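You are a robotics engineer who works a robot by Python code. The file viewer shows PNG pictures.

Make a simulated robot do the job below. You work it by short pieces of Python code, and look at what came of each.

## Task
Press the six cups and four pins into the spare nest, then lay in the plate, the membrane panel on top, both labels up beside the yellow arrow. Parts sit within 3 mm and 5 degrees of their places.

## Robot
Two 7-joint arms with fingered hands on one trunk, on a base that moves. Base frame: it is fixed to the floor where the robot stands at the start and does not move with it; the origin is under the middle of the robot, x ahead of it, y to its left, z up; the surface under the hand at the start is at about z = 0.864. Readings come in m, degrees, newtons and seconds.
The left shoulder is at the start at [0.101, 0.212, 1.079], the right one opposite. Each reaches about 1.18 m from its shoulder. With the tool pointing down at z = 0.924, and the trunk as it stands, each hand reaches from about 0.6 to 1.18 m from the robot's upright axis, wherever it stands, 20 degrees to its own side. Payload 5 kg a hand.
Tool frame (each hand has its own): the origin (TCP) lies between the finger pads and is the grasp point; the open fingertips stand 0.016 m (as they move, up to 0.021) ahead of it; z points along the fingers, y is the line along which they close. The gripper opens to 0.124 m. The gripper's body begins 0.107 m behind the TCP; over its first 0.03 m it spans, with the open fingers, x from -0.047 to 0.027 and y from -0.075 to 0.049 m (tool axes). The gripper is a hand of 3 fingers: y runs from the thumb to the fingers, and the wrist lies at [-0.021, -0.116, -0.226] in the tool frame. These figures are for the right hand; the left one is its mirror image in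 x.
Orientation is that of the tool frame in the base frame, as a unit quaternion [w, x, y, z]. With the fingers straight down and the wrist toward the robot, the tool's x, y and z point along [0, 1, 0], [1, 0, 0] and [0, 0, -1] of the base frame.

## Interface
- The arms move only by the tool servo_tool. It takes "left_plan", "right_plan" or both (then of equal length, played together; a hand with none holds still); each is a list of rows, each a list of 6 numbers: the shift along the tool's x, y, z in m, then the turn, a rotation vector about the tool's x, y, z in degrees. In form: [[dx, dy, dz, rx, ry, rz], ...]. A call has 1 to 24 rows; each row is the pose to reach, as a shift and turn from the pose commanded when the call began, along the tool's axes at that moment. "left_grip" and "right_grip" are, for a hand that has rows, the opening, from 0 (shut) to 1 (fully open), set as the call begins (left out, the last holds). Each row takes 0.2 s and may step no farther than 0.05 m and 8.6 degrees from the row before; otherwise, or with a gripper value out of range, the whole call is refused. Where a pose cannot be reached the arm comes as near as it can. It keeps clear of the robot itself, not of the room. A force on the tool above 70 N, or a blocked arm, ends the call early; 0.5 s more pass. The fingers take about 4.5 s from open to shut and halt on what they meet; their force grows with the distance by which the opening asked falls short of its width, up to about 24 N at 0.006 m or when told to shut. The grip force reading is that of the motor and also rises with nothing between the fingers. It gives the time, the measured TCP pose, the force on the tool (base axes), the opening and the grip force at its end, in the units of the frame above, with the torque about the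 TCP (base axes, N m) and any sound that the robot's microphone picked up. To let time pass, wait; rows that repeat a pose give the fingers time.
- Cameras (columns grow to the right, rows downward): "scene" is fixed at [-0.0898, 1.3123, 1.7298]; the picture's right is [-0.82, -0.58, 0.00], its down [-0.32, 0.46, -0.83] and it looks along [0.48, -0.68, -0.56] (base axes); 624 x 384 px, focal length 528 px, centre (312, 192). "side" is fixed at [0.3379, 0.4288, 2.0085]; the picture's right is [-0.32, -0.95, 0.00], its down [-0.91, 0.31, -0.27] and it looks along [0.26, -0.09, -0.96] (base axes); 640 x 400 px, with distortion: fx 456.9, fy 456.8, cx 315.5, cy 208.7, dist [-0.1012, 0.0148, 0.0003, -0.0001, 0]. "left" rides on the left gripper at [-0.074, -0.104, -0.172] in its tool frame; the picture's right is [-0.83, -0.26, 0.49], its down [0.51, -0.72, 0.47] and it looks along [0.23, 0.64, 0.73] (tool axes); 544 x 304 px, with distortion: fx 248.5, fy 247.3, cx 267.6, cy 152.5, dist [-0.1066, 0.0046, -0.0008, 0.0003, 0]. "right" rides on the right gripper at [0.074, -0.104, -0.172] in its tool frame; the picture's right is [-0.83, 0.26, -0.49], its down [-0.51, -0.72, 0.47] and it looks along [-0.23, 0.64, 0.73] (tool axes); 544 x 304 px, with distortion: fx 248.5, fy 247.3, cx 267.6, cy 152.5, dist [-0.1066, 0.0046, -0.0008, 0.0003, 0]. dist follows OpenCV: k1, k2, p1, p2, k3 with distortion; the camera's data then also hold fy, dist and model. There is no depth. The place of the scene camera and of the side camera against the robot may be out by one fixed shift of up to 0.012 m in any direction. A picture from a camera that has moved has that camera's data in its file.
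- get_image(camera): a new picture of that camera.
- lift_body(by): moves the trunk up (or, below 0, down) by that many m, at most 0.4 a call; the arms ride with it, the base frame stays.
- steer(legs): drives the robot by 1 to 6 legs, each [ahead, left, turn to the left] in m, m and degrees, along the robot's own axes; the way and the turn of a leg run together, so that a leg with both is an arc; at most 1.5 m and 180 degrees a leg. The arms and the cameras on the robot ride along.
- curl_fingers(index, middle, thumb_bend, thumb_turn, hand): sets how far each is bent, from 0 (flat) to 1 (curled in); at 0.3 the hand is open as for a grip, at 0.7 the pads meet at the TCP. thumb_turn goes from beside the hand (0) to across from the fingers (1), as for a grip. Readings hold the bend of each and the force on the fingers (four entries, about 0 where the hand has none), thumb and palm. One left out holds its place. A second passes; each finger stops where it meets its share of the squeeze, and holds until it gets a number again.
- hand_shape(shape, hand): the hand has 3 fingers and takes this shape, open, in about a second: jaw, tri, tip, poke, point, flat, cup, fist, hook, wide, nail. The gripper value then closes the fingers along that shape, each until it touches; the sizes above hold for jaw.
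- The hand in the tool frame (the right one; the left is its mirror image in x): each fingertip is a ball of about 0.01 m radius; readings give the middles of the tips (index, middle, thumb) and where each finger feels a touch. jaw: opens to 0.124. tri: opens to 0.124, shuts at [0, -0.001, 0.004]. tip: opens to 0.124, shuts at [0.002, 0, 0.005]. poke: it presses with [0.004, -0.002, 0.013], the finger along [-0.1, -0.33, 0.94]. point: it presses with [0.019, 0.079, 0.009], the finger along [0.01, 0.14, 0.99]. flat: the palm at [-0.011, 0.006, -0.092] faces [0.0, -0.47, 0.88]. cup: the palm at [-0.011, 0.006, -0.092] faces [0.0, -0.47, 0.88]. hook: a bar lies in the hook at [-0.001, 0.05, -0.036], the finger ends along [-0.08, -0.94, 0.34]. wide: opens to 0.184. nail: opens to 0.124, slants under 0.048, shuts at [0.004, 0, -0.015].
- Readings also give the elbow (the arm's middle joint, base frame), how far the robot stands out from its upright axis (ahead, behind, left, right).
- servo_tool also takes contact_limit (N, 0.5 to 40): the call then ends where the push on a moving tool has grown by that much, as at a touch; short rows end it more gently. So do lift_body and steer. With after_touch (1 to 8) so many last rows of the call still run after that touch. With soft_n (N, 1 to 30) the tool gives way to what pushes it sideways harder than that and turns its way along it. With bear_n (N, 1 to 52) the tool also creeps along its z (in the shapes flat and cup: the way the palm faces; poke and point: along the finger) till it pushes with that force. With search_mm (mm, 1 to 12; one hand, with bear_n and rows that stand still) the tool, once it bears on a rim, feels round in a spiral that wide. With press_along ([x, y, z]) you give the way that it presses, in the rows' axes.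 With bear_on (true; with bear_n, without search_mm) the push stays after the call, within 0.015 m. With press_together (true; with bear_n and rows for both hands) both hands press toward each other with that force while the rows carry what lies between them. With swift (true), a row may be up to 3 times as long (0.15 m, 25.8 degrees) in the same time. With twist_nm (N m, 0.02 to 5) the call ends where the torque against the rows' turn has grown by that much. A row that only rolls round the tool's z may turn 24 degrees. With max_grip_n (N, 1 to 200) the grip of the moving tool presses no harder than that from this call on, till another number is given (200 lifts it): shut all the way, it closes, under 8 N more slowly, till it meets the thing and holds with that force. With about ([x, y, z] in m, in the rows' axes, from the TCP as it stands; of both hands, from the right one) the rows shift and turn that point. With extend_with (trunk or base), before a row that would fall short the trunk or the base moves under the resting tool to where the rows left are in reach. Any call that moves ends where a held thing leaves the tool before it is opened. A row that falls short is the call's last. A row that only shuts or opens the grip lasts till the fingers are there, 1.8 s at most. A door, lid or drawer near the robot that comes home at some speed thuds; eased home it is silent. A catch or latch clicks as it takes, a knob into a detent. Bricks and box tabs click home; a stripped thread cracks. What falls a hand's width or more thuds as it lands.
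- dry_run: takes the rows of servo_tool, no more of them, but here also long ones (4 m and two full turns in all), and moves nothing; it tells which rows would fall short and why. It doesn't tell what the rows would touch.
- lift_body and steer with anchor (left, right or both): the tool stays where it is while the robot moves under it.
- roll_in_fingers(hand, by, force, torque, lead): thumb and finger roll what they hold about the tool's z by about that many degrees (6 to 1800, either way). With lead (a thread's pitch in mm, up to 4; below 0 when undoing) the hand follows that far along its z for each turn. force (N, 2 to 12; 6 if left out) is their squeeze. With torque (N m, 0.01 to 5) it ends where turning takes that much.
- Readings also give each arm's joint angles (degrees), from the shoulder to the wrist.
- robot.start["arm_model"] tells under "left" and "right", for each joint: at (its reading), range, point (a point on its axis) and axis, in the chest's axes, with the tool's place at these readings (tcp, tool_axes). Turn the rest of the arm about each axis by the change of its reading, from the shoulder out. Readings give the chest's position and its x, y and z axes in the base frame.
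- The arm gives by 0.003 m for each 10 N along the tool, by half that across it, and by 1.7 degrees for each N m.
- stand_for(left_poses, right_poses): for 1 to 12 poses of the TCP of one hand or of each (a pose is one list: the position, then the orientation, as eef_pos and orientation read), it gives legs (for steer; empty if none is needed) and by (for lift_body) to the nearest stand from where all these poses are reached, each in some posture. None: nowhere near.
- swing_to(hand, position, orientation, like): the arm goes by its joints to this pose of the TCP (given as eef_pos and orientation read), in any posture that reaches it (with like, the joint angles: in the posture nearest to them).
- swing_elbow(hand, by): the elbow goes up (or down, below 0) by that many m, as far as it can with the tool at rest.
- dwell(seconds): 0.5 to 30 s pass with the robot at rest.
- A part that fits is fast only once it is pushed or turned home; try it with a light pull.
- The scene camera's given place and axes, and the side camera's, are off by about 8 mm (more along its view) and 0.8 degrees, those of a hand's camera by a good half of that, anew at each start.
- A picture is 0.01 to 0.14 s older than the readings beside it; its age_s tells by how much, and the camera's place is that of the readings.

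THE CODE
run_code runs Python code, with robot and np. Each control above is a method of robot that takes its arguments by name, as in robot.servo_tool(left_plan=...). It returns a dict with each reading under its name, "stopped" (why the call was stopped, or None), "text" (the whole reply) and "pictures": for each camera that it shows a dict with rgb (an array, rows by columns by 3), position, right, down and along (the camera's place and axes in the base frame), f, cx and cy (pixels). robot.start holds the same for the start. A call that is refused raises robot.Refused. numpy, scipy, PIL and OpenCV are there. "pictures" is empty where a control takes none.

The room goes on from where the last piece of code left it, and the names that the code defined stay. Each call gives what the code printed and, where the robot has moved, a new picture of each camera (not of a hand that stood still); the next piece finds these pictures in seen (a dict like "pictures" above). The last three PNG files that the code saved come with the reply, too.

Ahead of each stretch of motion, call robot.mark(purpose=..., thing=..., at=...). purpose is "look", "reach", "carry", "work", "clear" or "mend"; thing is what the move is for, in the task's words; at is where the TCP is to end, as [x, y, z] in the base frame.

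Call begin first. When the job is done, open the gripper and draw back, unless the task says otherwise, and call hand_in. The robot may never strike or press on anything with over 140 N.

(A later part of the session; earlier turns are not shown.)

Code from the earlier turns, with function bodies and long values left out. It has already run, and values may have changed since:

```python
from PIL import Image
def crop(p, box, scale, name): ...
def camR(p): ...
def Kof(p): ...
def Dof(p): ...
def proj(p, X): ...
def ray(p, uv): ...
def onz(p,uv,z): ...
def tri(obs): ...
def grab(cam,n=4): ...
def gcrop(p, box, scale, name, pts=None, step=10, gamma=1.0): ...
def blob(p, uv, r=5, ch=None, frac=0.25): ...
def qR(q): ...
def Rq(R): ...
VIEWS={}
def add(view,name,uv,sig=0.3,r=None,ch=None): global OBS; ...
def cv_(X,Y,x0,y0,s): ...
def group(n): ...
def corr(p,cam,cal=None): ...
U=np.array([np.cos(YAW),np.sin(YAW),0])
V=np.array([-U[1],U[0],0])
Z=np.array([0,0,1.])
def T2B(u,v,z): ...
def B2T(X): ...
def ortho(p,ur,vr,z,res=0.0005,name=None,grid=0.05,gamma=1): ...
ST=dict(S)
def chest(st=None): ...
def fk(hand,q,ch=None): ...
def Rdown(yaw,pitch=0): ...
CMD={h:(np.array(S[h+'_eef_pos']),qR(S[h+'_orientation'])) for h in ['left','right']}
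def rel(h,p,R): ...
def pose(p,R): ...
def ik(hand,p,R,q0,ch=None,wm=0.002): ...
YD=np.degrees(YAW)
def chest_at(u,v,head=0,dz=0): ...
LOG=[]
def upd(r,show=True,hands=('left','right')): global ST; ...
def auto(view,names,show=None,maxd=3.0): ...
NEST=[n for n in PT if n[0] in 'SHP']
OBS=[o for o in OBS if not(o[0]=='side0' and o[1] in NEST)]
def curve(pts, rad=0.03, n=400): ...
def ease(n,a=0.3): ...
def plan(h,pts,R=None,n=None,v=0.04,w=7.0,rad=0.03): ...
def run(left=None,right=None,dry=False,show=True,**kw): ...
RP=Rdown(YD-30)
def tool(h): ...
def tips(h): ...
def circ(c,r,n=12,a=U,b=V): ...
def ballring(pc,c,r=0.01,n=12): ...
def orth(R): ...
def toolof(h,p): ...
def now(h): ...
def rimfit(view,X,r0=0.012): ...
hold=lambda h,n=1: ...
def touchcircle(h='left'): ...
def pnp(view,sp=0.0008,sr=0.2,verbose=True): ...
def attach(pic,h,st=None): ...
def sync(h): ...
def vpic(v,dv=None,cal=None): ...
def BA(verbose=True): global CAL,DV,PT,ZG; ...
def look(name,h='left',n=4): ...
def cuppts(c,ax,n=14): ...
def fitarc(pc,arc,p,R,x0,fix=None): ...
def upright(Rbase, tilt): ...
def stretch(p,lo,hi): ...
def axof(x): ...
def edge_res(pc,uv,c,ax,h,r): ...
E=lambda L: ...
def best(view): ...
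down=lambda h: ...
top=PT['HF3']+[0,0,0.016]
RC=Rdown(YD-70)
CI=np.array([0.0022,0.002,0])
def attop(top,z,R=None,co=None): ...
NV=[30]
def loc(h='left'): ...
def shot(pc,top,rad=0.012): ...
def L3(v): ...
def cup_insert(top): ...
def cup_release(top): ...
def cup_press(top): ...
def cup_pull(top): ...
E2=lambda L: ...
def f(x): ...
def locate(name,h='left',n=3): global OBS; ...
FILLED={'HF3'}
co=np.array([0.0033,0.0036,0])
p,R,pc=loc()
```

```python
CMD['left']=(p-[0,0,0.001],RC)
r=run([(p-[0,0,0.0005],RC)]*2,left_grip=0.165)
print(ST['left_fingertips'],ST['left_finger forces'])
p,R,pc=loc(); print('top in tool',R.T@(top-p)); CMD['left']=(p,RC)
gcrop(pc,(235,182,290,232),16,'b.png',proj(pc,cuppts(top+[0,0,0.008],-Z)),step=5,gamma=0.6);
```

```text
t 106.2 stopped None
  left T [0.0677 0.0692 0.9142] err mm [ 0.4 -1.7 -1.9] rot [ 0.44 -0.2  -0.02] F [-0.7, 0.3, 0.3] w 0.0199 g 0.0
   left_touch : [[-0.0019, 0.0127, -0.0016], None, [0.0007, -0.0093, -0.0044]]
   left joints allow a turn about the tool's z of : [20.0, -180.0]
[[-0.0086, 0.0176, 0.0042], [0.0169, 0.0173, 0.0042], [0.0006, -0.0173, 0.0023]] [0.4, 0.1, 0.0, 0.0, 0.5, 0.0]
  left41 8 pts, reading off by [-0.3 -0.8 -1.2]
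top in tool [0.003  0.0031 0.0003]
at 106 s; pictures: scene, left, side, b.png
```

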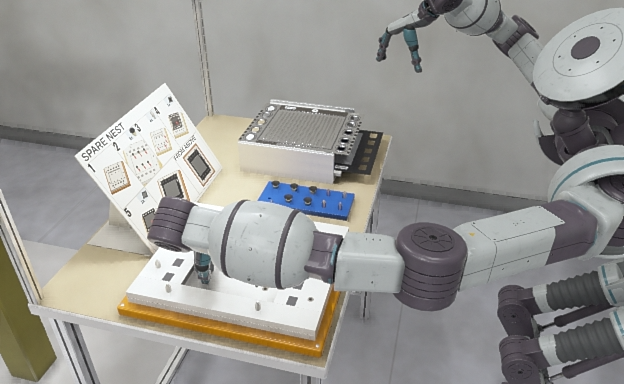

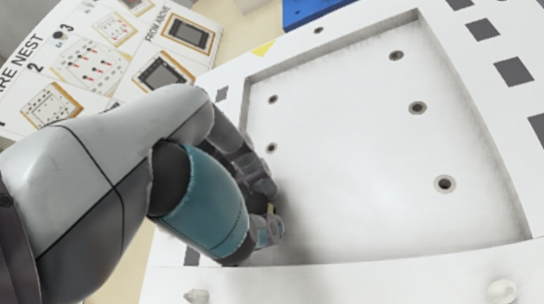

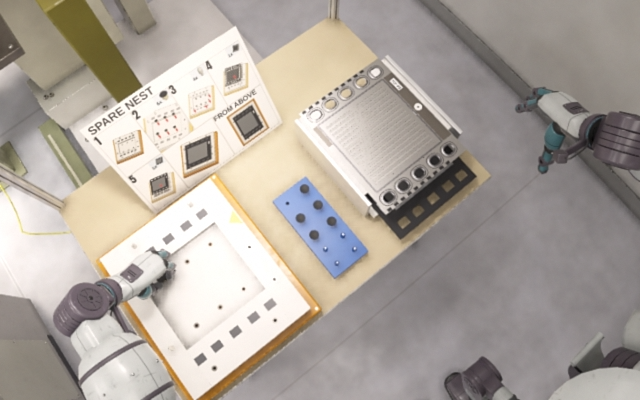

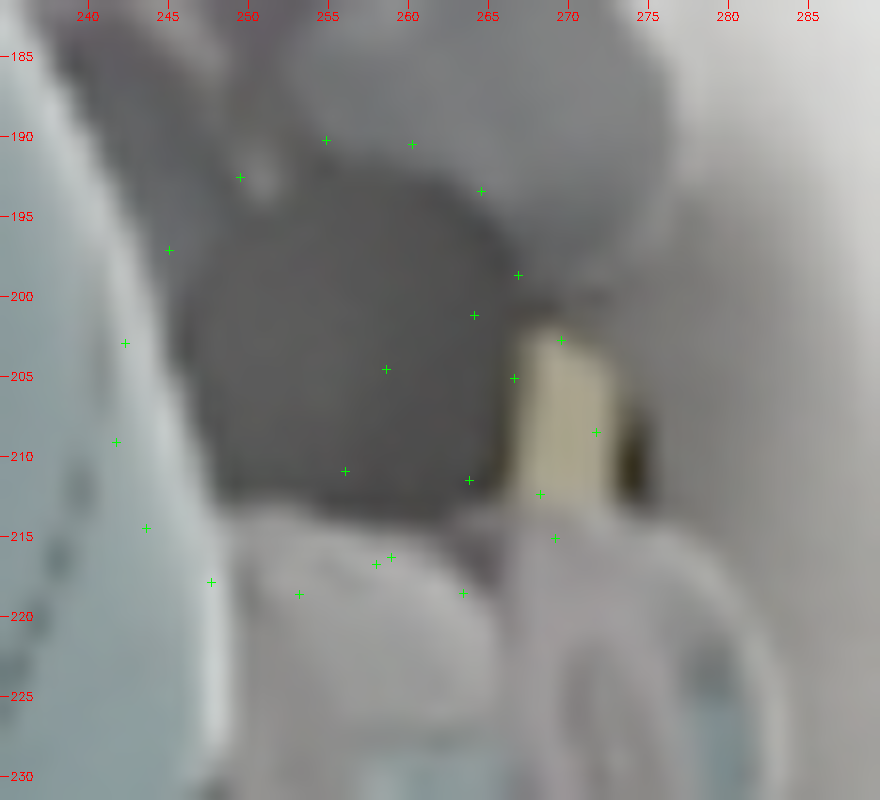

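```python
ok=cup_release(top) and cup_press(top) and cup_pull(top)
print(ok)
```

```text
t 107.6 stopped None
  left T [0.0678 0.0677 0.918 ] err mm [-0.7 -1.   0.9] rot [ 0.44 -0.2  -0.02] F [-0.1, 0.7, 0.0] w 0.0285 g 0.1
   left joints allow a turn about the tool's z of : [20.0, -180.0]
  left42 8 pts, reading off by [-0.3 -1.2  0.2]
released: top in tool [0.0032 0.0019 0.0027]
rim off by mm [0.4551 0.0043 0.    ] (np.float64(0.01274376793196662), 55, np.float64(0.00016238087687676407))
t 111.4 stopped None
  left T [0.0694 0.0658 0.9277] err mm [ 0.8 -2.1  8.6] rot [ 0.57 -0.89 -0.02] F [4.0, 1.8, 14.7] w 0.006 g 7.6
   left_touch : [None, [0.0096, 0.006, 0.0131], [0.0004, -0.0131, 0.0123]]
   left joints allow a turn about the tool's z of : [20.0, -170.0]
   heard : snap
[0.0, 11.9, 0.1, 0.0, 2.2, 0.0]
  left43 8 pts, reading off by [ 0.1 -0.3 -0.8]
pull: top in tool [0.0021 0.0014 0.0014]
t 115.4 stopped None
  left T [0.0678 0.0672 0.9174] err mm [-0.5 -1.4  0.3] rot [-0.04  0.11 -0.17] F [-0.2, -1.4, 0.4] w 0.0142 g 7.6
   left_mean force : [0.58, -0.54, 0.04]
   left_touch : [[-0.0052, 0.0103, 0.0033], [0.0103, 0.0104, 0.0039], [0.0007, -0.0118, 0.0026]]
   right_mean force : [-0.07, -0.01, -0.19]
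   left joints allow a turn about the tool's z of : [20.0, -170.0]
t 116.3 stopped None
  left T [0.0675 0.0673 0.9174] err mm [-0.8 -1.4 -1.1] rot [-0.04  0.11 -0.17] F [0.4, -2.0, -2.2] w 0.0143 g 9.4
   left_mean force : [0.37, -1.56, -2.04]
   left_touch : [[-0.0037, 0.0099, 0.004], [0.0111, 0.0105, 0.0028], [0.0012, -0.0111, 0.0045]]
   right_mean force : [-0.07, 0.0, -0.2]
   left joints allow a turn about the tool's z of : [20.0, -170.0]
True
at 116 s; pictures: scene, left, side, a.png
```

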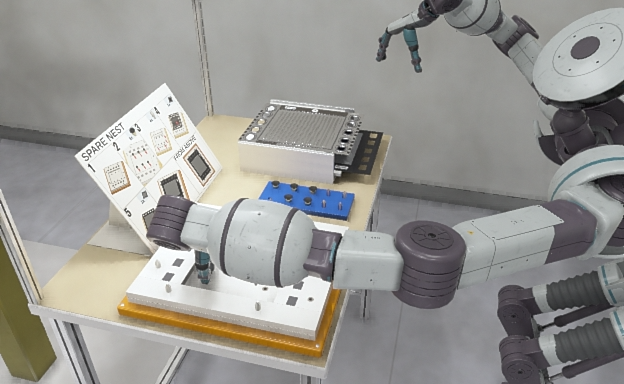

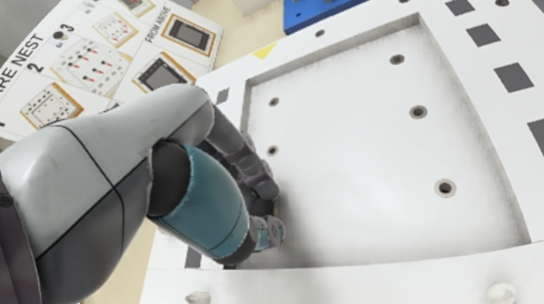

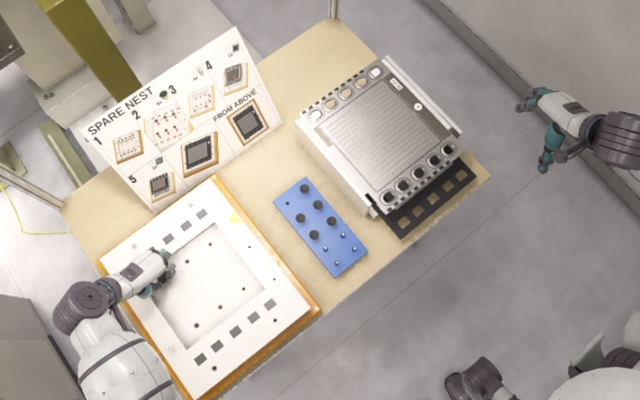

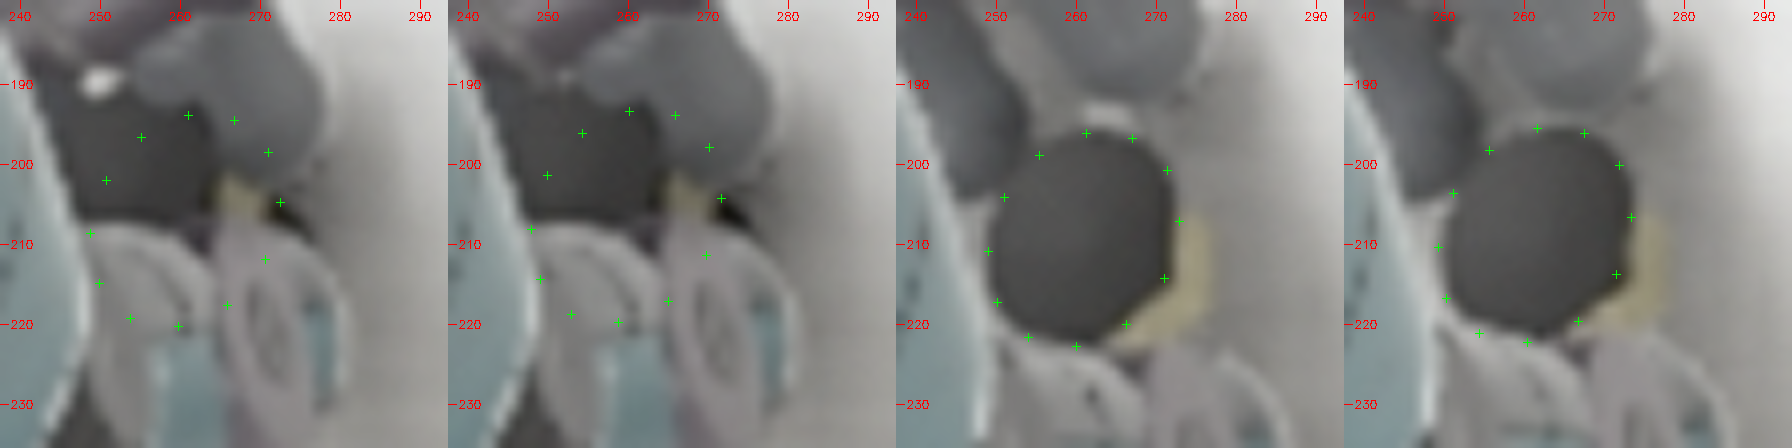

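```python
TRAY={'CL2','CL3','CR1','CR2','CR3','IL1','IL2','IR1','IR2'}
def loct(h='left'):
    NV[0]+=1; name='%s%d'%(h,NV[0]); g=look(name,h,2); pc=corr(g,h)
    for k in sorted(TRAY):
        uv=proj(pc,PT[k])[0]
        if not(255<uv[0]<535 and 8<uv[1]<295): continue
        if k[0]=='C':
            f=rimfit(name,PT[k],0.0125)
            if f and f[2]>30 and abs(f[1]-0.0126)<0.0005: add(name,k,proj(pc,f[0])[0],0.25)
        else:
            rr=int(np.ceil(0.004*pc['f']/((PT[k]-pc['position'])@pc['along'])))+1
            try: m,ar=blob({'rgb':255-g['rgbf']},uv,rr,0)
            except Exception: continue
            if np.linalg.norm(m-uv)<3.5 and g['rgbf'][int(round(m[1])),int(round(m[0])),0]>170: add(name,k,m,0.4)
    q=pnp(name,sp=0.0009,sr=0.1,verbose=False); p,R=toolof(h,q)
    print(' ',name,[o[1] for o in OBS if o[0]==name],'reading off by',np.round((tool(h)[0]-p)*1000,1))
    return p,R,corr(q,h)
def goto_cup(k,yaw):
    global RP
    RP=Rdown(YD+yaw); p0,R0=CMD['left']; tg=attop(PT[k],0.019,RP)
    robot.mark(purpose='clear',thing='cup',at=L3(p0+[0,0,0.02]))
    run([(p0-[0,0,0.001],R0)]*3,left_grip=0.23,show=False)
    if 'heard' in LOG[-1]: print('HEARD',LOG[-1]['heard'])
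    pl=plan('left',[np.r_[p0[:2],0.975],np.r_[tg[:2],0.965],tg],RP,rad=0.04,v=0.045)
    if 'short' in run(pl,dry=True)['text']: return False
    robot.mark(purpose='reach',thing='cup',at=L3(attop(PT[k],0,RP)))
    run(pl,left_grip=0.255); return True
def cup_grip(k):
    co=np.array([0.003,0.002,0])
    p,R,pc=loct(); print('hover: top in tool',R.T@(PT[k]-p)); CMD['left']=(p,RP)
    run(plan('left',[attop(PT[k],0.012,RP,co),attop(PT[k],0.0003,RP,co)],RP,n=4))
    p,R,pc=loct(); print('down: top in tool',R.T@(PT[k]-p)); shot(pc,PT[k])
    run(hold('left',1),left_grip=0,max_grip_n=20); TRAY.discard(k)
    print(touchcircle(),ST['left_finger forces'])
    p,R,pc=loct(); shot(pc,PT[k])
run([(attop(PT['CR1'],z,Rdown(YD-12)),Rdown(YD-12)) for z in (0.07,0)],dry=True)
if goto_cup('CR1',-12): cup_grip('CR1')
```

```text
left hand would fall short: row 1, 2 (row 1: joint 2 at its end (1 is at the shoulder); short by 0.027 m and 4.0 degrees; another posture of the arm reaches the last pose; with extend_with the robot looks for a place from which the rows are in reach)
left fingertips at the last pose, as now bent (base frame): [[0.71, 0.326, 0.888], [0.708, 0.35, 0.888], [0.673, 0.33, 0.89]]
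left hand would fall short: row 12, 13, 14, 15 (row 12: joint 2 at its end (1 is at the shoulder); short by 0.006 m and 0.0 degrees; another posture of the arm reaches the last pose; with extend_with the robot looks for a place from which the rows are in reach)
left fingertips at the last pose, as now bent (base frame): [[0.718, 0.328, 0.907], [0.715, 0.351, 0.907], [0.668, 0.329, 0.908]]
at 118 s; pictures: scene, left, side
```

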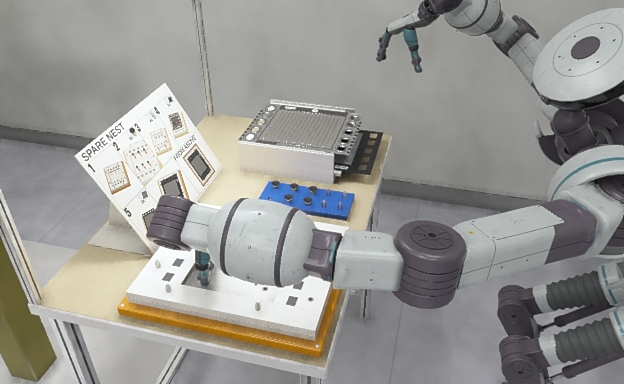

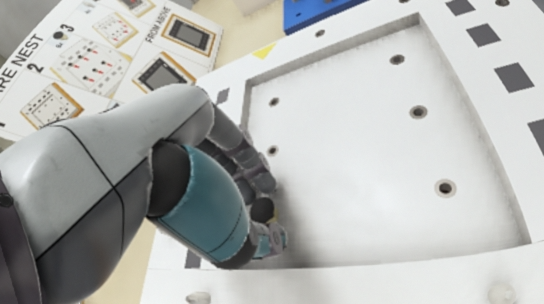

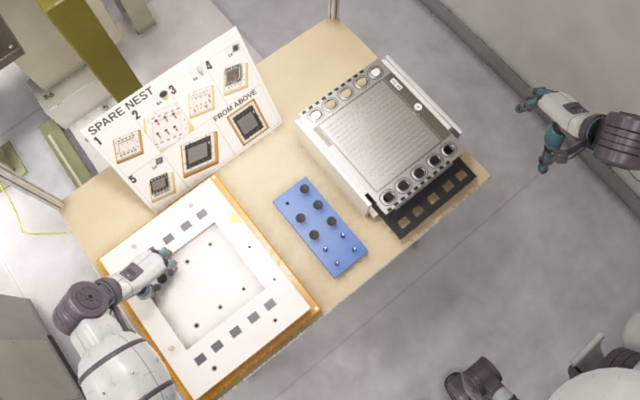

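```python
q0=np.array(ST['left_joint angles']); p0=CMD['left'][0]
for nm,(pa,Ra) in dict(up=(np.r_[p0[:2],1.03],RC),mid=(T2B(-0.06,-0.05,1.04),Rdown(YD-45))).items():
    qa,e,_=ik('left',pa,Ra,q0)
    for yaw in [-70,-45]:
        qb,e2,pts=ik('left',PT['CR1']+[0,0,0.14],Rdown(YD+yaw),np.array([110,45,-55,85,70,-65,10.]))
        print(nm,yaw,np.round(qa),e,np.round(qb),e2,B2T(pts[3]))
        print(np.array([B2T(fk('left',qa+(qb-qa)*t)[0]) for t in np.linspace(0,1,7)]))
for yaw in [-22,-30,-36]:
    Rr=Rdown(YD+yaw); tg=attop(PT['CR1'],0.0,Rr)
    run(plan('left',[np.r_[p0[:2],0.975],np.r_[tg[:2],0.955],tg],Rr,rad=0.04,v=0.045),dry=True)
```

```text
up -70 [-39. 139.  83.  40. 130. -88. -69.] 2.6758310745497378e-05 [126.  25. -64.  70.  96. -80. -26.] 2.097561616188648e-06 [-0.3065  0.0178  1.0864]
[[ 0.0688  0.0683  1.03  ]
 [-0.0891  0.3621  1.1516]
 [-0.2684  0.528   1.069 ]
 [-0.2847  0.4994  0.8697]
 [-0.1281  0.2843  0.7649]
 [ 0.0272 -0.0357  0.8539]
 [ 0.039  -0.3447  1.0321]]
up -45 [-39. 139.  83.  40. 130. -88. -69.] 2.6758310745497378e-05 [126.  28. -66.  80.  81. -77.   5.] 1.5969240371200574e-06 [-0.3163  0.0411  1.0853]
[[ 0.0688  0.0683  1.03  ]
 [-0.085   0.3534  1.1481]
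 [-0.2586  0.5167  1.0706]
 [-0.2759  0.4915  0.8793]
 [-0.1247  0.2827  0.7766]
 [ 0.0275 -0.0336  0.861 ]
 [ 0.039  -0.3447  1.0321]]
mid -70 [-20. 120.  67.  93. 116. -60. -17.] 3.54091337671351e-06 [126.  25. -64.  70.  96. -80. -26.] 2.097561616188648e-06 [-0.3065  0.0178  1.0864]
[[-0.06   -0.05    1.04  ]
 [-0.1183  0.1943  1.0637]
 [-0.179   0.312   0.9824]
 [-0.1485  0.2673  0.8694]
 [-0.048   0.0905  0.8358]
 [ 0.0302 -0.1415  0.9089]
 [ 0.039  -0.3447  1.0321]]
mid -45 [-20. 120.  67.  93. 116. -60. -17.] 3.54091337671351e-06 [126.  28. -66.  80.  81. -77.   5.] 1.5969240371200574e-06 [-0.3163  0.0411  1.0853]
[[-0.06   -0.05    1.04  ]
 [-0.1163  0.1835  1.0604]
 [-0.1727  0.2959  0.9839]
 [-0.1431  0.2531  0.8784]
 [-0.0471  0.0825  0.8472]
 [ 0.0286 -0.1438  0.9163]
 [ 0.039  -0.3447  1.0321]]
left hand would fall short: row 13, 14, 15, 16 (row 13: joint 2 at its end (1 is at the shoulder); short by 0.007 m and 1.0 degrees; another posture of the arm reaches the last pose; with extend_with the robot looks for a place from which the rows are in reach)
left fingertips at the last pose, as now bent (base frame): [[0.716, 0.324, 0.888], [0.717, 0.347, 0.888], [0.667, 0.334, 0.889]]
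left hand would fall short: row 13, 14, 15, 16 (row 13: joint 2 at its end (1 is at the shoulder); short by 0.003 m and 0.0 degrees; another posture of the arm reaches the last pose; with extend_with the robot looks for a place from which the rows are in reach)
left fingertips at the last pose, as now bent (base frame): [[0.714, 0.321, 0.888], [0.718, 0.344, 0.888], [0.667, 0.337, 0.889]]
left hand would fall short: row 13, 14, 15 (row 13: joint 2 at its end (1 is at the shoulder); short by 0.014 m and 1.0 degrees; another posture of the arm reaches the last pose; with extend_with the robot looks for a place from which the rows are in reach)
left fingertips at the last pose, as now bent (base frame): [[0.713, 0.319, 0.888], [0.719, 0.341, 0.888], [0.668, 0.34, 0.889]]
at 118 s; pictures: scene, side
```

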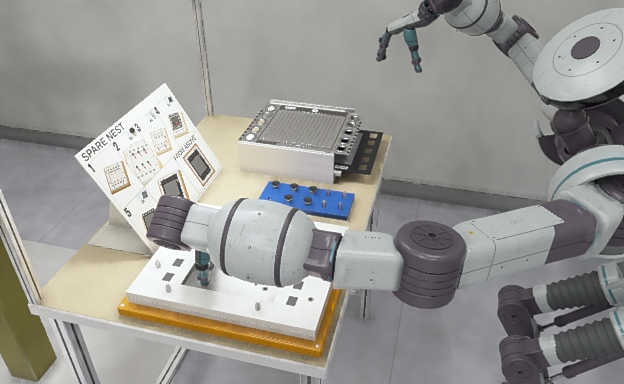

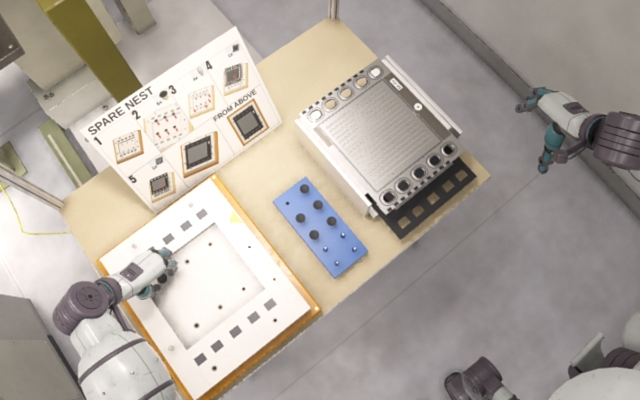

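```python
RP=Rdown(YD-35); p0,R0=CMD['left']; tg=attop(PT['CR1'],0.019,RP); sh=0.045*U-0.035*V
robot.mark(purpose='reach',thing='cup',at=L3(attop(PT['CR1'],0,RP)))
run(plan('left',[np.r_[p0[:2],0.975],np.r_[(tg-sh)[:2],0.96]],RP,rad=0.04,v=0.045),left_grip=0.255)
upd(robot.steer(legs=[[0.045,-0.035,0]]),False); sync('left'); sync('right'); print(ST['stopped'],ST['robot x, y, heading'])
p,R,pc=loct(); CMD['left']=(p,R)
run(plan('left',[tg],RP,v=0.025))
cup_grip('CR1'); print(ST['left_joint angles'])
```

```text
t 121.2 stopped None
  left T [-0.0092 -0.3122  0.9637] err mm [ 0.  -0.9  3.7] rot [-0.16  0.02 -0.11] F [-0.6, -1.3, 0.2] w 0.0295 g 0.1
   left joints allow a turn about the tool's z of : [50.0, -40.0]
None [-0.0793, -0.0106, 20.4]
  left44 ['CR1', 'CR2', 'CR3'] reading off by [-0.1  0.6  0.2]
t 123.9 stopped None
  left T [ 0.038  -0.3463  0.9108] err mm [ 1.8  0.7 -0.3] rot [-0.16  0.02 -0.11] F [1.0, -0.1, 0.4] w 0.0295 g 0.0
   left joints allow a turn about the tool's z of : [50.0, -40.0]
  left45 ['CR2', 'CR3'] reading off by [0.6 0.9 0.6]
hover: top in tool [0.0029 0.0002 0.0182]
t 125.0 stopped None
  left T [ 0.0358 -0.3464  0.8933] err mm [ 0.2 -0.3  0.9] rot [-0.23  0.11 -0.11] F [0.3, 0.4, -0.2] w 0.0296 g 0.1
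   left joints allow a turn about the tool's z of : [50.0, -40.0]
  left46 ['CR2', 'CR3'] reading off by [0.2 0.1 0.4]
down: top in tool [0.0034 0.0018 0.0008]
t 126.5 stopped None
  left T [ 0.0358 -0.3464  0.893 ] err mm [ 0.2 -0.3  0.6] rot [-0.16  0.02 -0.11] F [-0.6, 1.3, 0.3] w 0.0122 g 13.8
   left_mean force : [-0.5, 0.27, 0.66]
   left_touch : [[-0.0032, 0.0091, 0.0005], [0.0122, 0.0101, 0.0032], [0.0016, -0.0048, 0.0014]]
   right_mean force : [0.08, 0.04, 0.03]
   left joints allow a turn about the tool's z of : [50.0, -40.0]
(array([0.0049, 0.0041, 0.0017]), np.float64(0.009480467001765646)) [5.6, 6.0, 0.0, 0.1, 9.2, 0.1]
  left47 ['CR2', 'CR3'] reading off by [0.1 0.  0.5]
[-30.7, 144.1, 63.0, 96.3, 90.4, -41.1, 27.8]
at 126 s; pictures: scene, right, left, side, a.png
```

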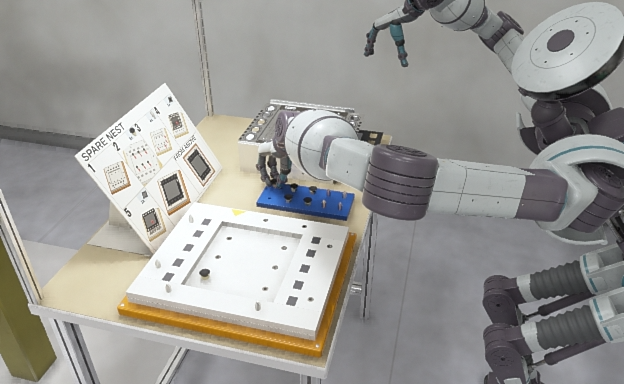

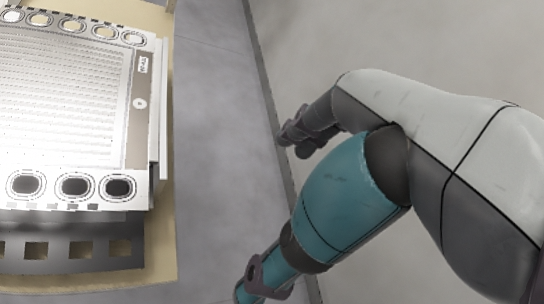

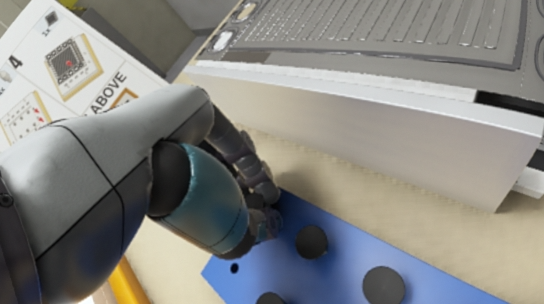

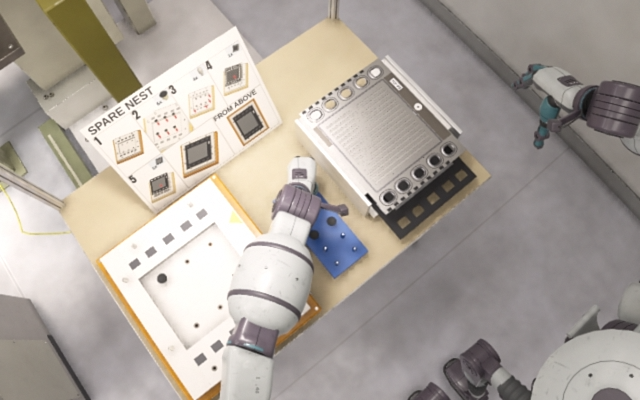

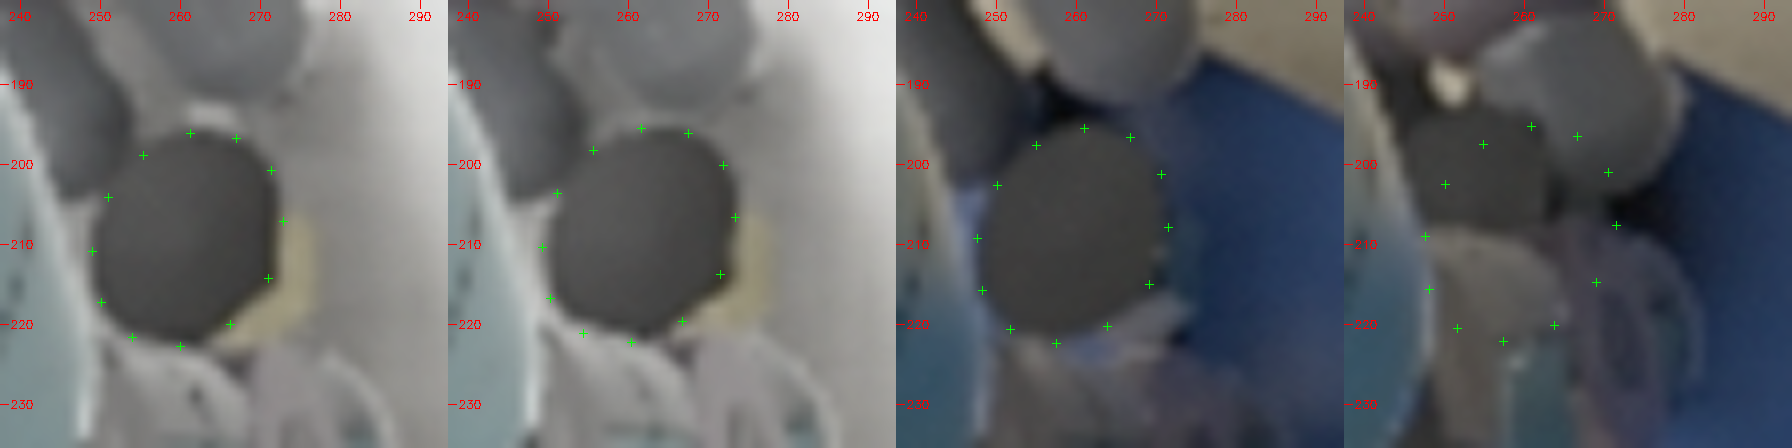

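```python
TC=[]
def cup_carry(hk):
    global top
    top=PT[hk]+[0,0,0.016]; p0,R0=CMD['left']; tg=attop(top,0.012,co=np.array([0.003,0.003,0])); FILLED.add(hk)
    robot.mark(purpose='carry',thing='cup',at=L3(attop(top,0)))
    run(plan('left',[np.r_[p0[:2],0.975],np.r_[tg[:2],0.975],tg],RC,rad=0.04,v=0.04))
    p,R,pc=loc(); print('hover: top in tool',R.T@(top-p),touchcircle(),ST['left_finger forces'],ST['left_fingertips']); CMD['left']=(p,RC)
    ims=[gcrop(g_,(240,184,280,220),11,None,step=5,gamma=0.6) for g_ in (VIEWS['left21'][1],VIEWS['left40'][1],pc)]
    Image.fromarray(np.hstack(ims)).save('b.png')
cup_carry('HF2')
```

```text
t 130.0 stopped None
  left T [ 0.0689 -0.0005  0.9268] err mm [ 1.   0.1 -0.3] rot [ 0.18  0.19 -0.28] F [-0.1, -0.2, -0.6] w 0.0129 g 15.1
   left_touch : [[-0.0028, 0.0072, 0.001], [0.0105, 0.01, 0.0023], [0.0022, -0.0043, 0.0007]]
   left joints allow a turn about the tool's z of : [50.0, -190.0]
  left48 7 pts, reading off by [-0.2  0.1 -0.8]
hover: top in tool [0.0021 0.0023 0.0125] (array([0.0049, 0.0037, 0.0013]), np.float64(0.00843977740958523)) [4.5, 8.3, 0.0, 0.1, 10.1, 0.0] [[-0.0091, 0.0125, 0.0029], [0.0149, 0.0164, 0.0038], [0.0002, -0.0115, 0.0018]]
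at 130 s; pictures: scene, left, side, b.png
```

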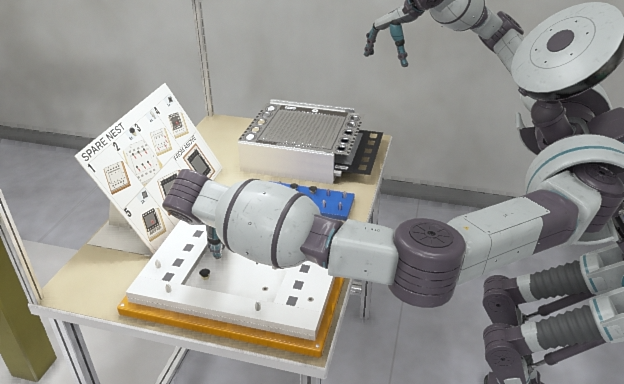

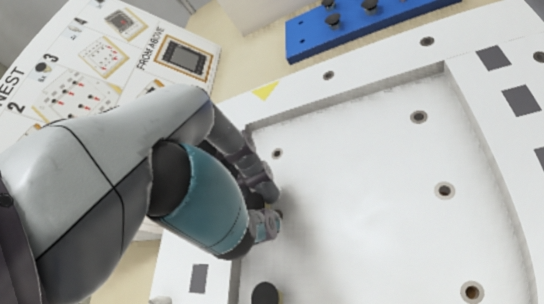

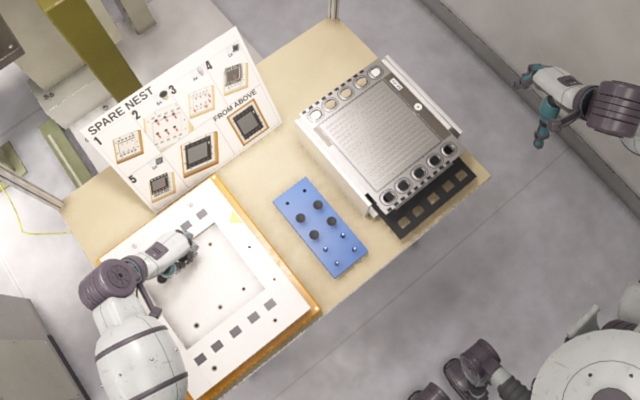

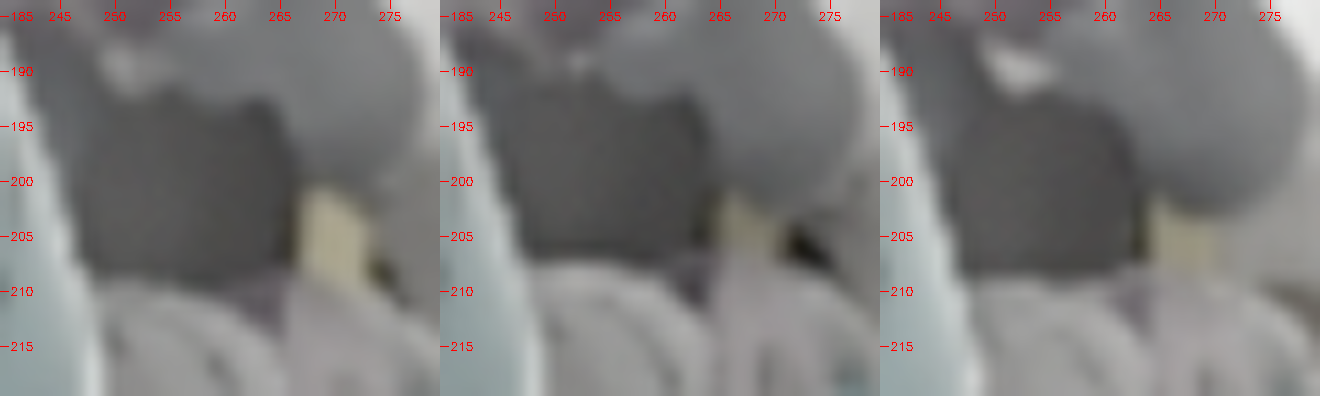

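```python
def cup_insert(co):
    co=np.r_[co,0]
    r=run([(attop(top,z,co=co),RC) for z in (0.009,0.005,0.003,0.0015,0.0003)],contact_limit=3)
    p,R,pc=loc(); t=R.T@(top-p); print('in: top in tool',t); CMD['left']=(p,RC); shot(pc,top)
    if not(t[2]<0.0028 and np.linalg.norm(t[:2]-co[:2])<0.0014): return False
    r=run([(attop(top,0.0006,co=co),RC)]*2,left_grip=0.175)
    p,R,pc=loc(); print('loose: top in tool',R.T@(top-p),ST['left_finger forces']); CMD['left']=(p,RC); shot(pc,top)
    gcrop(pc,(235,182,290,232),14,'b.png',proj(pc,cuppts(top+[0,0,0.008],-Z)),step=5,gamma=0.6)
    return True
print(cup_insert([0.004,0.0033]))
```

```text
t 131.5 stopped None
  left T [ 0.0666 -0.0012  0.918 ] err mm [ 0.1 -0.9  2.6] rot [ 0.18  0.19 -0.28] F [-0.4, -0.9, 2.7] w 0.0094 g 20.5
   left_touch : [[-0.0037, 0.0086, 0.0006], [0.0123, 0.0106, 0.0026], [0.0018, -0.0053, 0.0019]]
   left joints allow a turn about the tool's z of : [50.0, -190.0]
  left49 7 pts, reading off by [ 0.1 -0.6  0.6]
in: top in tool [0.0042 0.0031 0.0023]
t 132.4 stopped None
  left T [0.0662 0.0008 0.9155] err mm [-0.9  0.8 -0.2] rot [ 0.18  0.19 -0.28] F [0.6, -0.8, 0.3] w 0.0163 g 0.1
   left_touch : [None, None, [-0.0037, -0.0193, 0.0158]]
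   left joints allow a turn about the tool's z of : [50.0, -190.0]
  left50 7 pts, reading off by [-0.4  0.3  0.4]
loose: top in tool [0.0041 0.0041 0.    ] [0.1, 0.2, 0.1, 0.0, 0.7, 0.1]
True
at 133 s; pictures: scene, left, side, a.png, b.png
```

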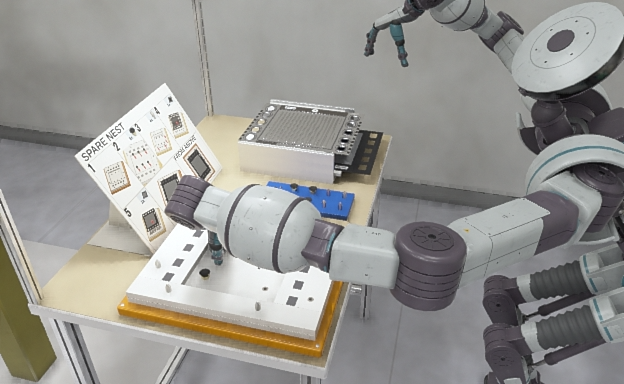

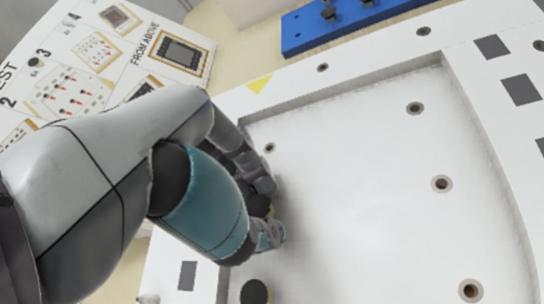

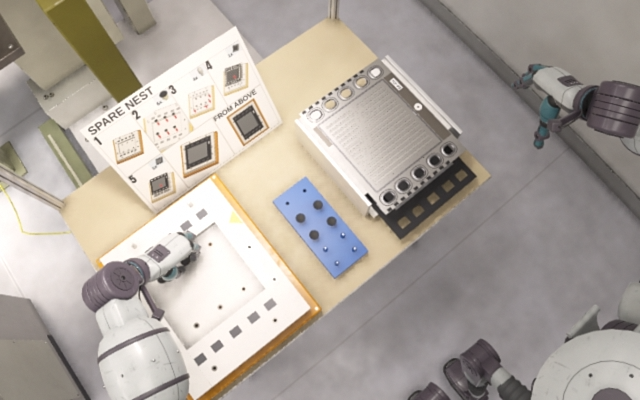

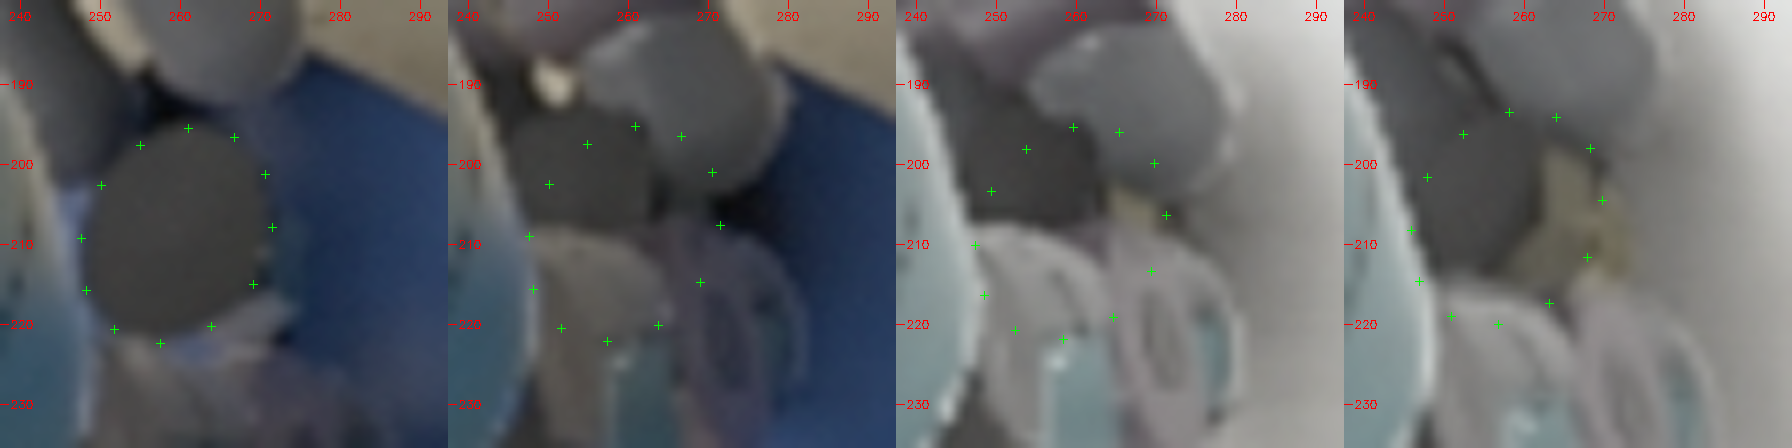

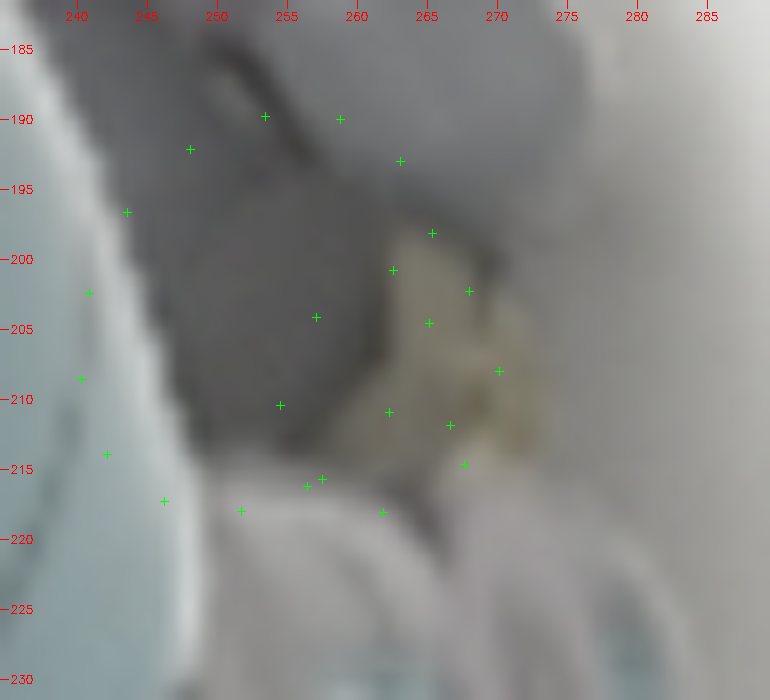

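```python
import time
time.sleep(1.0)
p,R,pc=loc(); print('top in tool',R.T@(top-p))
a=gcrop(pc,(235,182,290,232),12,None,proj(pc,cuppts(top,-Z)),step=5,gamma=0.6)
sv=grab('side',6); psd=corr(sv,'side'); uv=proj(psd,top)[0]; x0,y0=int(uv[0])-20,int(uv[1])-20
b=gcrop(sv,(x0,y0,x0+40,y0+40),15,None,proj(psd,[top]),step=5,gamma=0.8)
Image.fromarray(np.hstack([a,b])).save('b.png')
```

```text
left51 7 pts, reading off by [-0.4  0.3  0.2]
top in tool [0.0041 0.004  0.0001]
at 133 s; pictures: b.png
```

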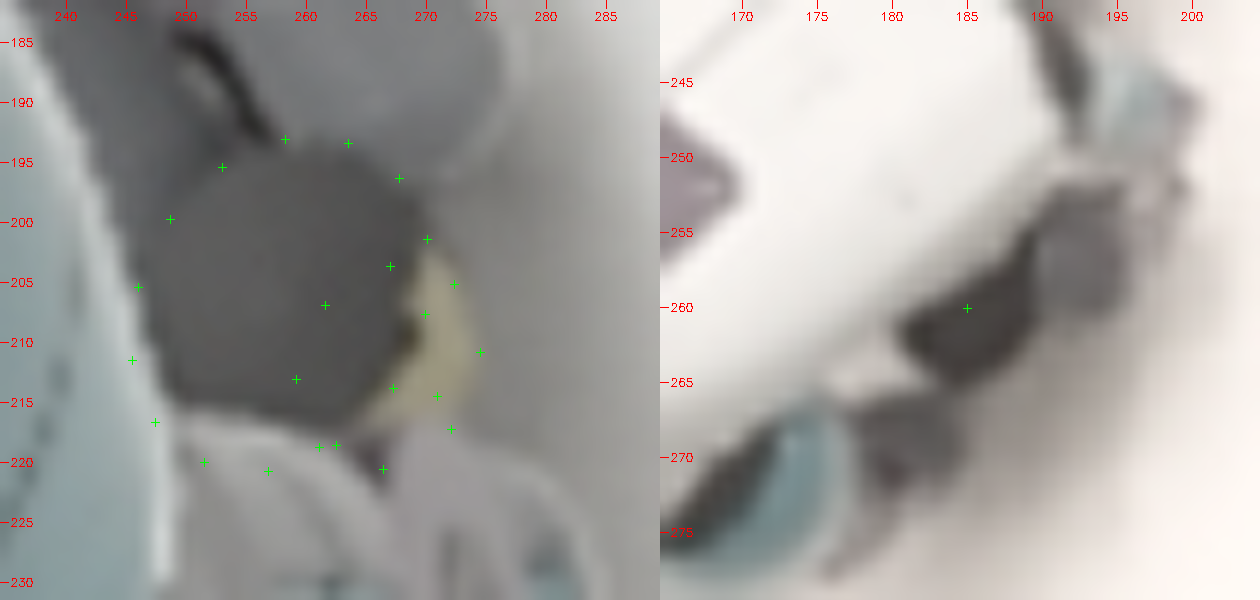

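```python
CMD['left']=(p,RC)
ok=cup_release(top) and cup_press(top) and cup_pull(top)
print('OK',ok)
if ok and goto_cup('CL2',-45):
    cup_grip('CL2')
    if touchcircle()[1]<0.0108: cup_carry('HF1')
```

```text
t 133.9 stopped None
  left T [ 0.0682 -0.001   0.9154] err mm [-0.4  0.6 -1.7] rot [ 0.18  0.19 -0.28] F [0.0, 0.4, -0.5] w 0.0295 g 0.1
   left joints allow a turn about the tool's z of : [50.0, -190.0]
  left52 7 pts, reading off by [-0.6  0.6 -0.1]
released: top in tool [0.0029 0.0013 0.0004]
rim off by mm [0.3981 0.2006 0.    ] (np.float64(0.01270408080865309), 54, np.float64(0.00025699436137491174))
t 137.8 stopped None
  left T [ 0.0688 -0.0044  0.9287] err mm [ 0.6 -2.4  9.6] rot [ 0.37 -0.35 -0.17] F [2.7, 0.9, 14.6] w 0.005 g 0.0
   left_touch : [None, [0.0113, 0.0044, 0.0139], [-0.0001, -0.0131, 0.0132]]
   left joints allow a turn about the tool's z of : [50.0, -190.0]
   heard : snap
[0.0, 11.0, 0.0, 0.0, 2.7, 0.0]
  left53 7 pts, reading off by [-0.3 -1.1 -0.4]
pull: top in tool [0.0027 0.0012 0.0031]
t 142.5 stopped None
  left T [ 0.0688 -0.0007  0.9171] err mm [ 0.   1.1 -0. ] rot [ 0.22  0.08 -0.17] F [0.2, 0.3, 0.2] w 0.0161 g 8.4
   left_mean force : [-0.3, -0.02, 0.15]
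   left_touch : [[-0.0039, 0.0104, 0.0019], [0.01, 0.011, 0.0021], [0.0015, -0.0111, 0.0025]]
   right_mean force : [0.0, 0.07, -0.03]
   left joints allow a turn about the tool's z of : [50.0, -190.0]
t 143.5 stopped None
  left T [ 0.0688 -0.0004  0.9171] err mm [-0.1  1.4 -1.4] rot [ 0.22  0.08 -0.17] F [-1.1, -0.1, -0.9] w 0.0165 g 10.2
   left_mean force : [-0.82, -0.32, -1.68]
   left_touch : [[-0.0038, 0.0123, 0.0025], [0.0094, 0.0115, 0.0019], [-0.0004, -0.0106, 0.0023]]
   right_mean force : [-0.18, 0.11, -0.18]
   left joints allow a turn about the tool's z of : [50.0, -190.0]
OK True
every row is in reach
left fingertips at the last pose, as now bent (base frame): [[0.639, 0.35, 0.905], [0.65, 0.372, 0.905], [0.597, 0.379, 0.907]]
t 147.9 stopped None
  left T [-0.0194 -0.2909  0.9104] err mm [-0.5 -1.2 -0.7] rot [-0.15  0.45  0.19] F [0.3, 0.1, -0.2] w 0.0308 g 0.1
   left joints allow a turn about the tool's z of : [80.0, -90.0]
  left54 ['CL2', 'CL3', 'CR2', 'CR3', 'IL1', 'IL2', 'IR1', 'IR2'] reading off by [ 0.5 -0.8 -0.1]
hover: top in tool [0.0039 0.0023 0.0185]
t 149.1 stopped None
  left T [-0.0195 -0.2899  0.8929] err mm [-0.4 -0.5  0.5] rot [-0.25  0.39  0.19] F [0.2, 0.7, 0.6] w 0.0308 g 0.1
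   left joints allow a turn about the tool's z of : [80.0, -90.0]
  left55 ['CL3', 'CR2', 'CR3', 'IL1', 'IL2', 'IR1', 'IR2'] reading off by [-0.  -0.9  0. ]
down: top in tool [0.0028 0.0025 0.0008]
t 150.7 stopped None
  left T [-0.0193 -0.2904  0.8926] err mm [-0.1 -0.9  0.2] rot [-0.25  0.39  0.1 ] F [1.9, 0.5, -0.4] w 0.0126 g 13.5
   left_mean force : [0.28, 0.01, 0.01]
   left_touch : [[-0.0042, 0.0066, 0.0011], [0.0128, 0.0104, 0.0004], [0.0013, -0.0065, -0.004]]
   right_mean force : [-0.04, -0.02, -0.06]
   left joints allow a turn about the tool's z of : [80.0, -90.0]
(array([ 0.0055,  0.003 , -0.0008]), np.float64(0.010384119316327343)) [8.7, 8.4, 0.0, 0.0, 11.2, 0.0]
  left56 ['CL3', 'CR2', 'CR3', 'IL1', 'IL2', 'IR1', 'IR2'] reading off by [-0.  -0.8  0.1]
t 153.6 stopped None
  left T [ 0.0676 -0.0691  0.9274] err mm [-0.2  1.1  0.3] rot [ 0.08 -0.22 -0.02] F [-0.3, 0.4, -0.4] w 0.0085 g 20.1
   left_touch : [[-0.004, 0.0057, -0.0001], [0.0126, 0.0098, 0.0017], [0.0012, -0.0073, -0.0022]]
   left joints allow a turn about the tool's z of : [50.0, -170.0]
  left57 3 pts, reading off by [-0.6  0.5 -0.1]
hover: top in tool [0.0022 0.0033 0.0124] (array([ 0.0057,  0.002 , -0.0002]), np.float64(0.0103749759977132)) [8.9, 9.9, 0.1, 0.0, 16.2, 0.0] [[-0.0095, 0.0089, 0.004], [0.0157, 0.0139, 0.0044], [-0.0013, -0.0136, 0.0023]]
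at 154 s; pictures: scene, left, side, a.png, b.png
```

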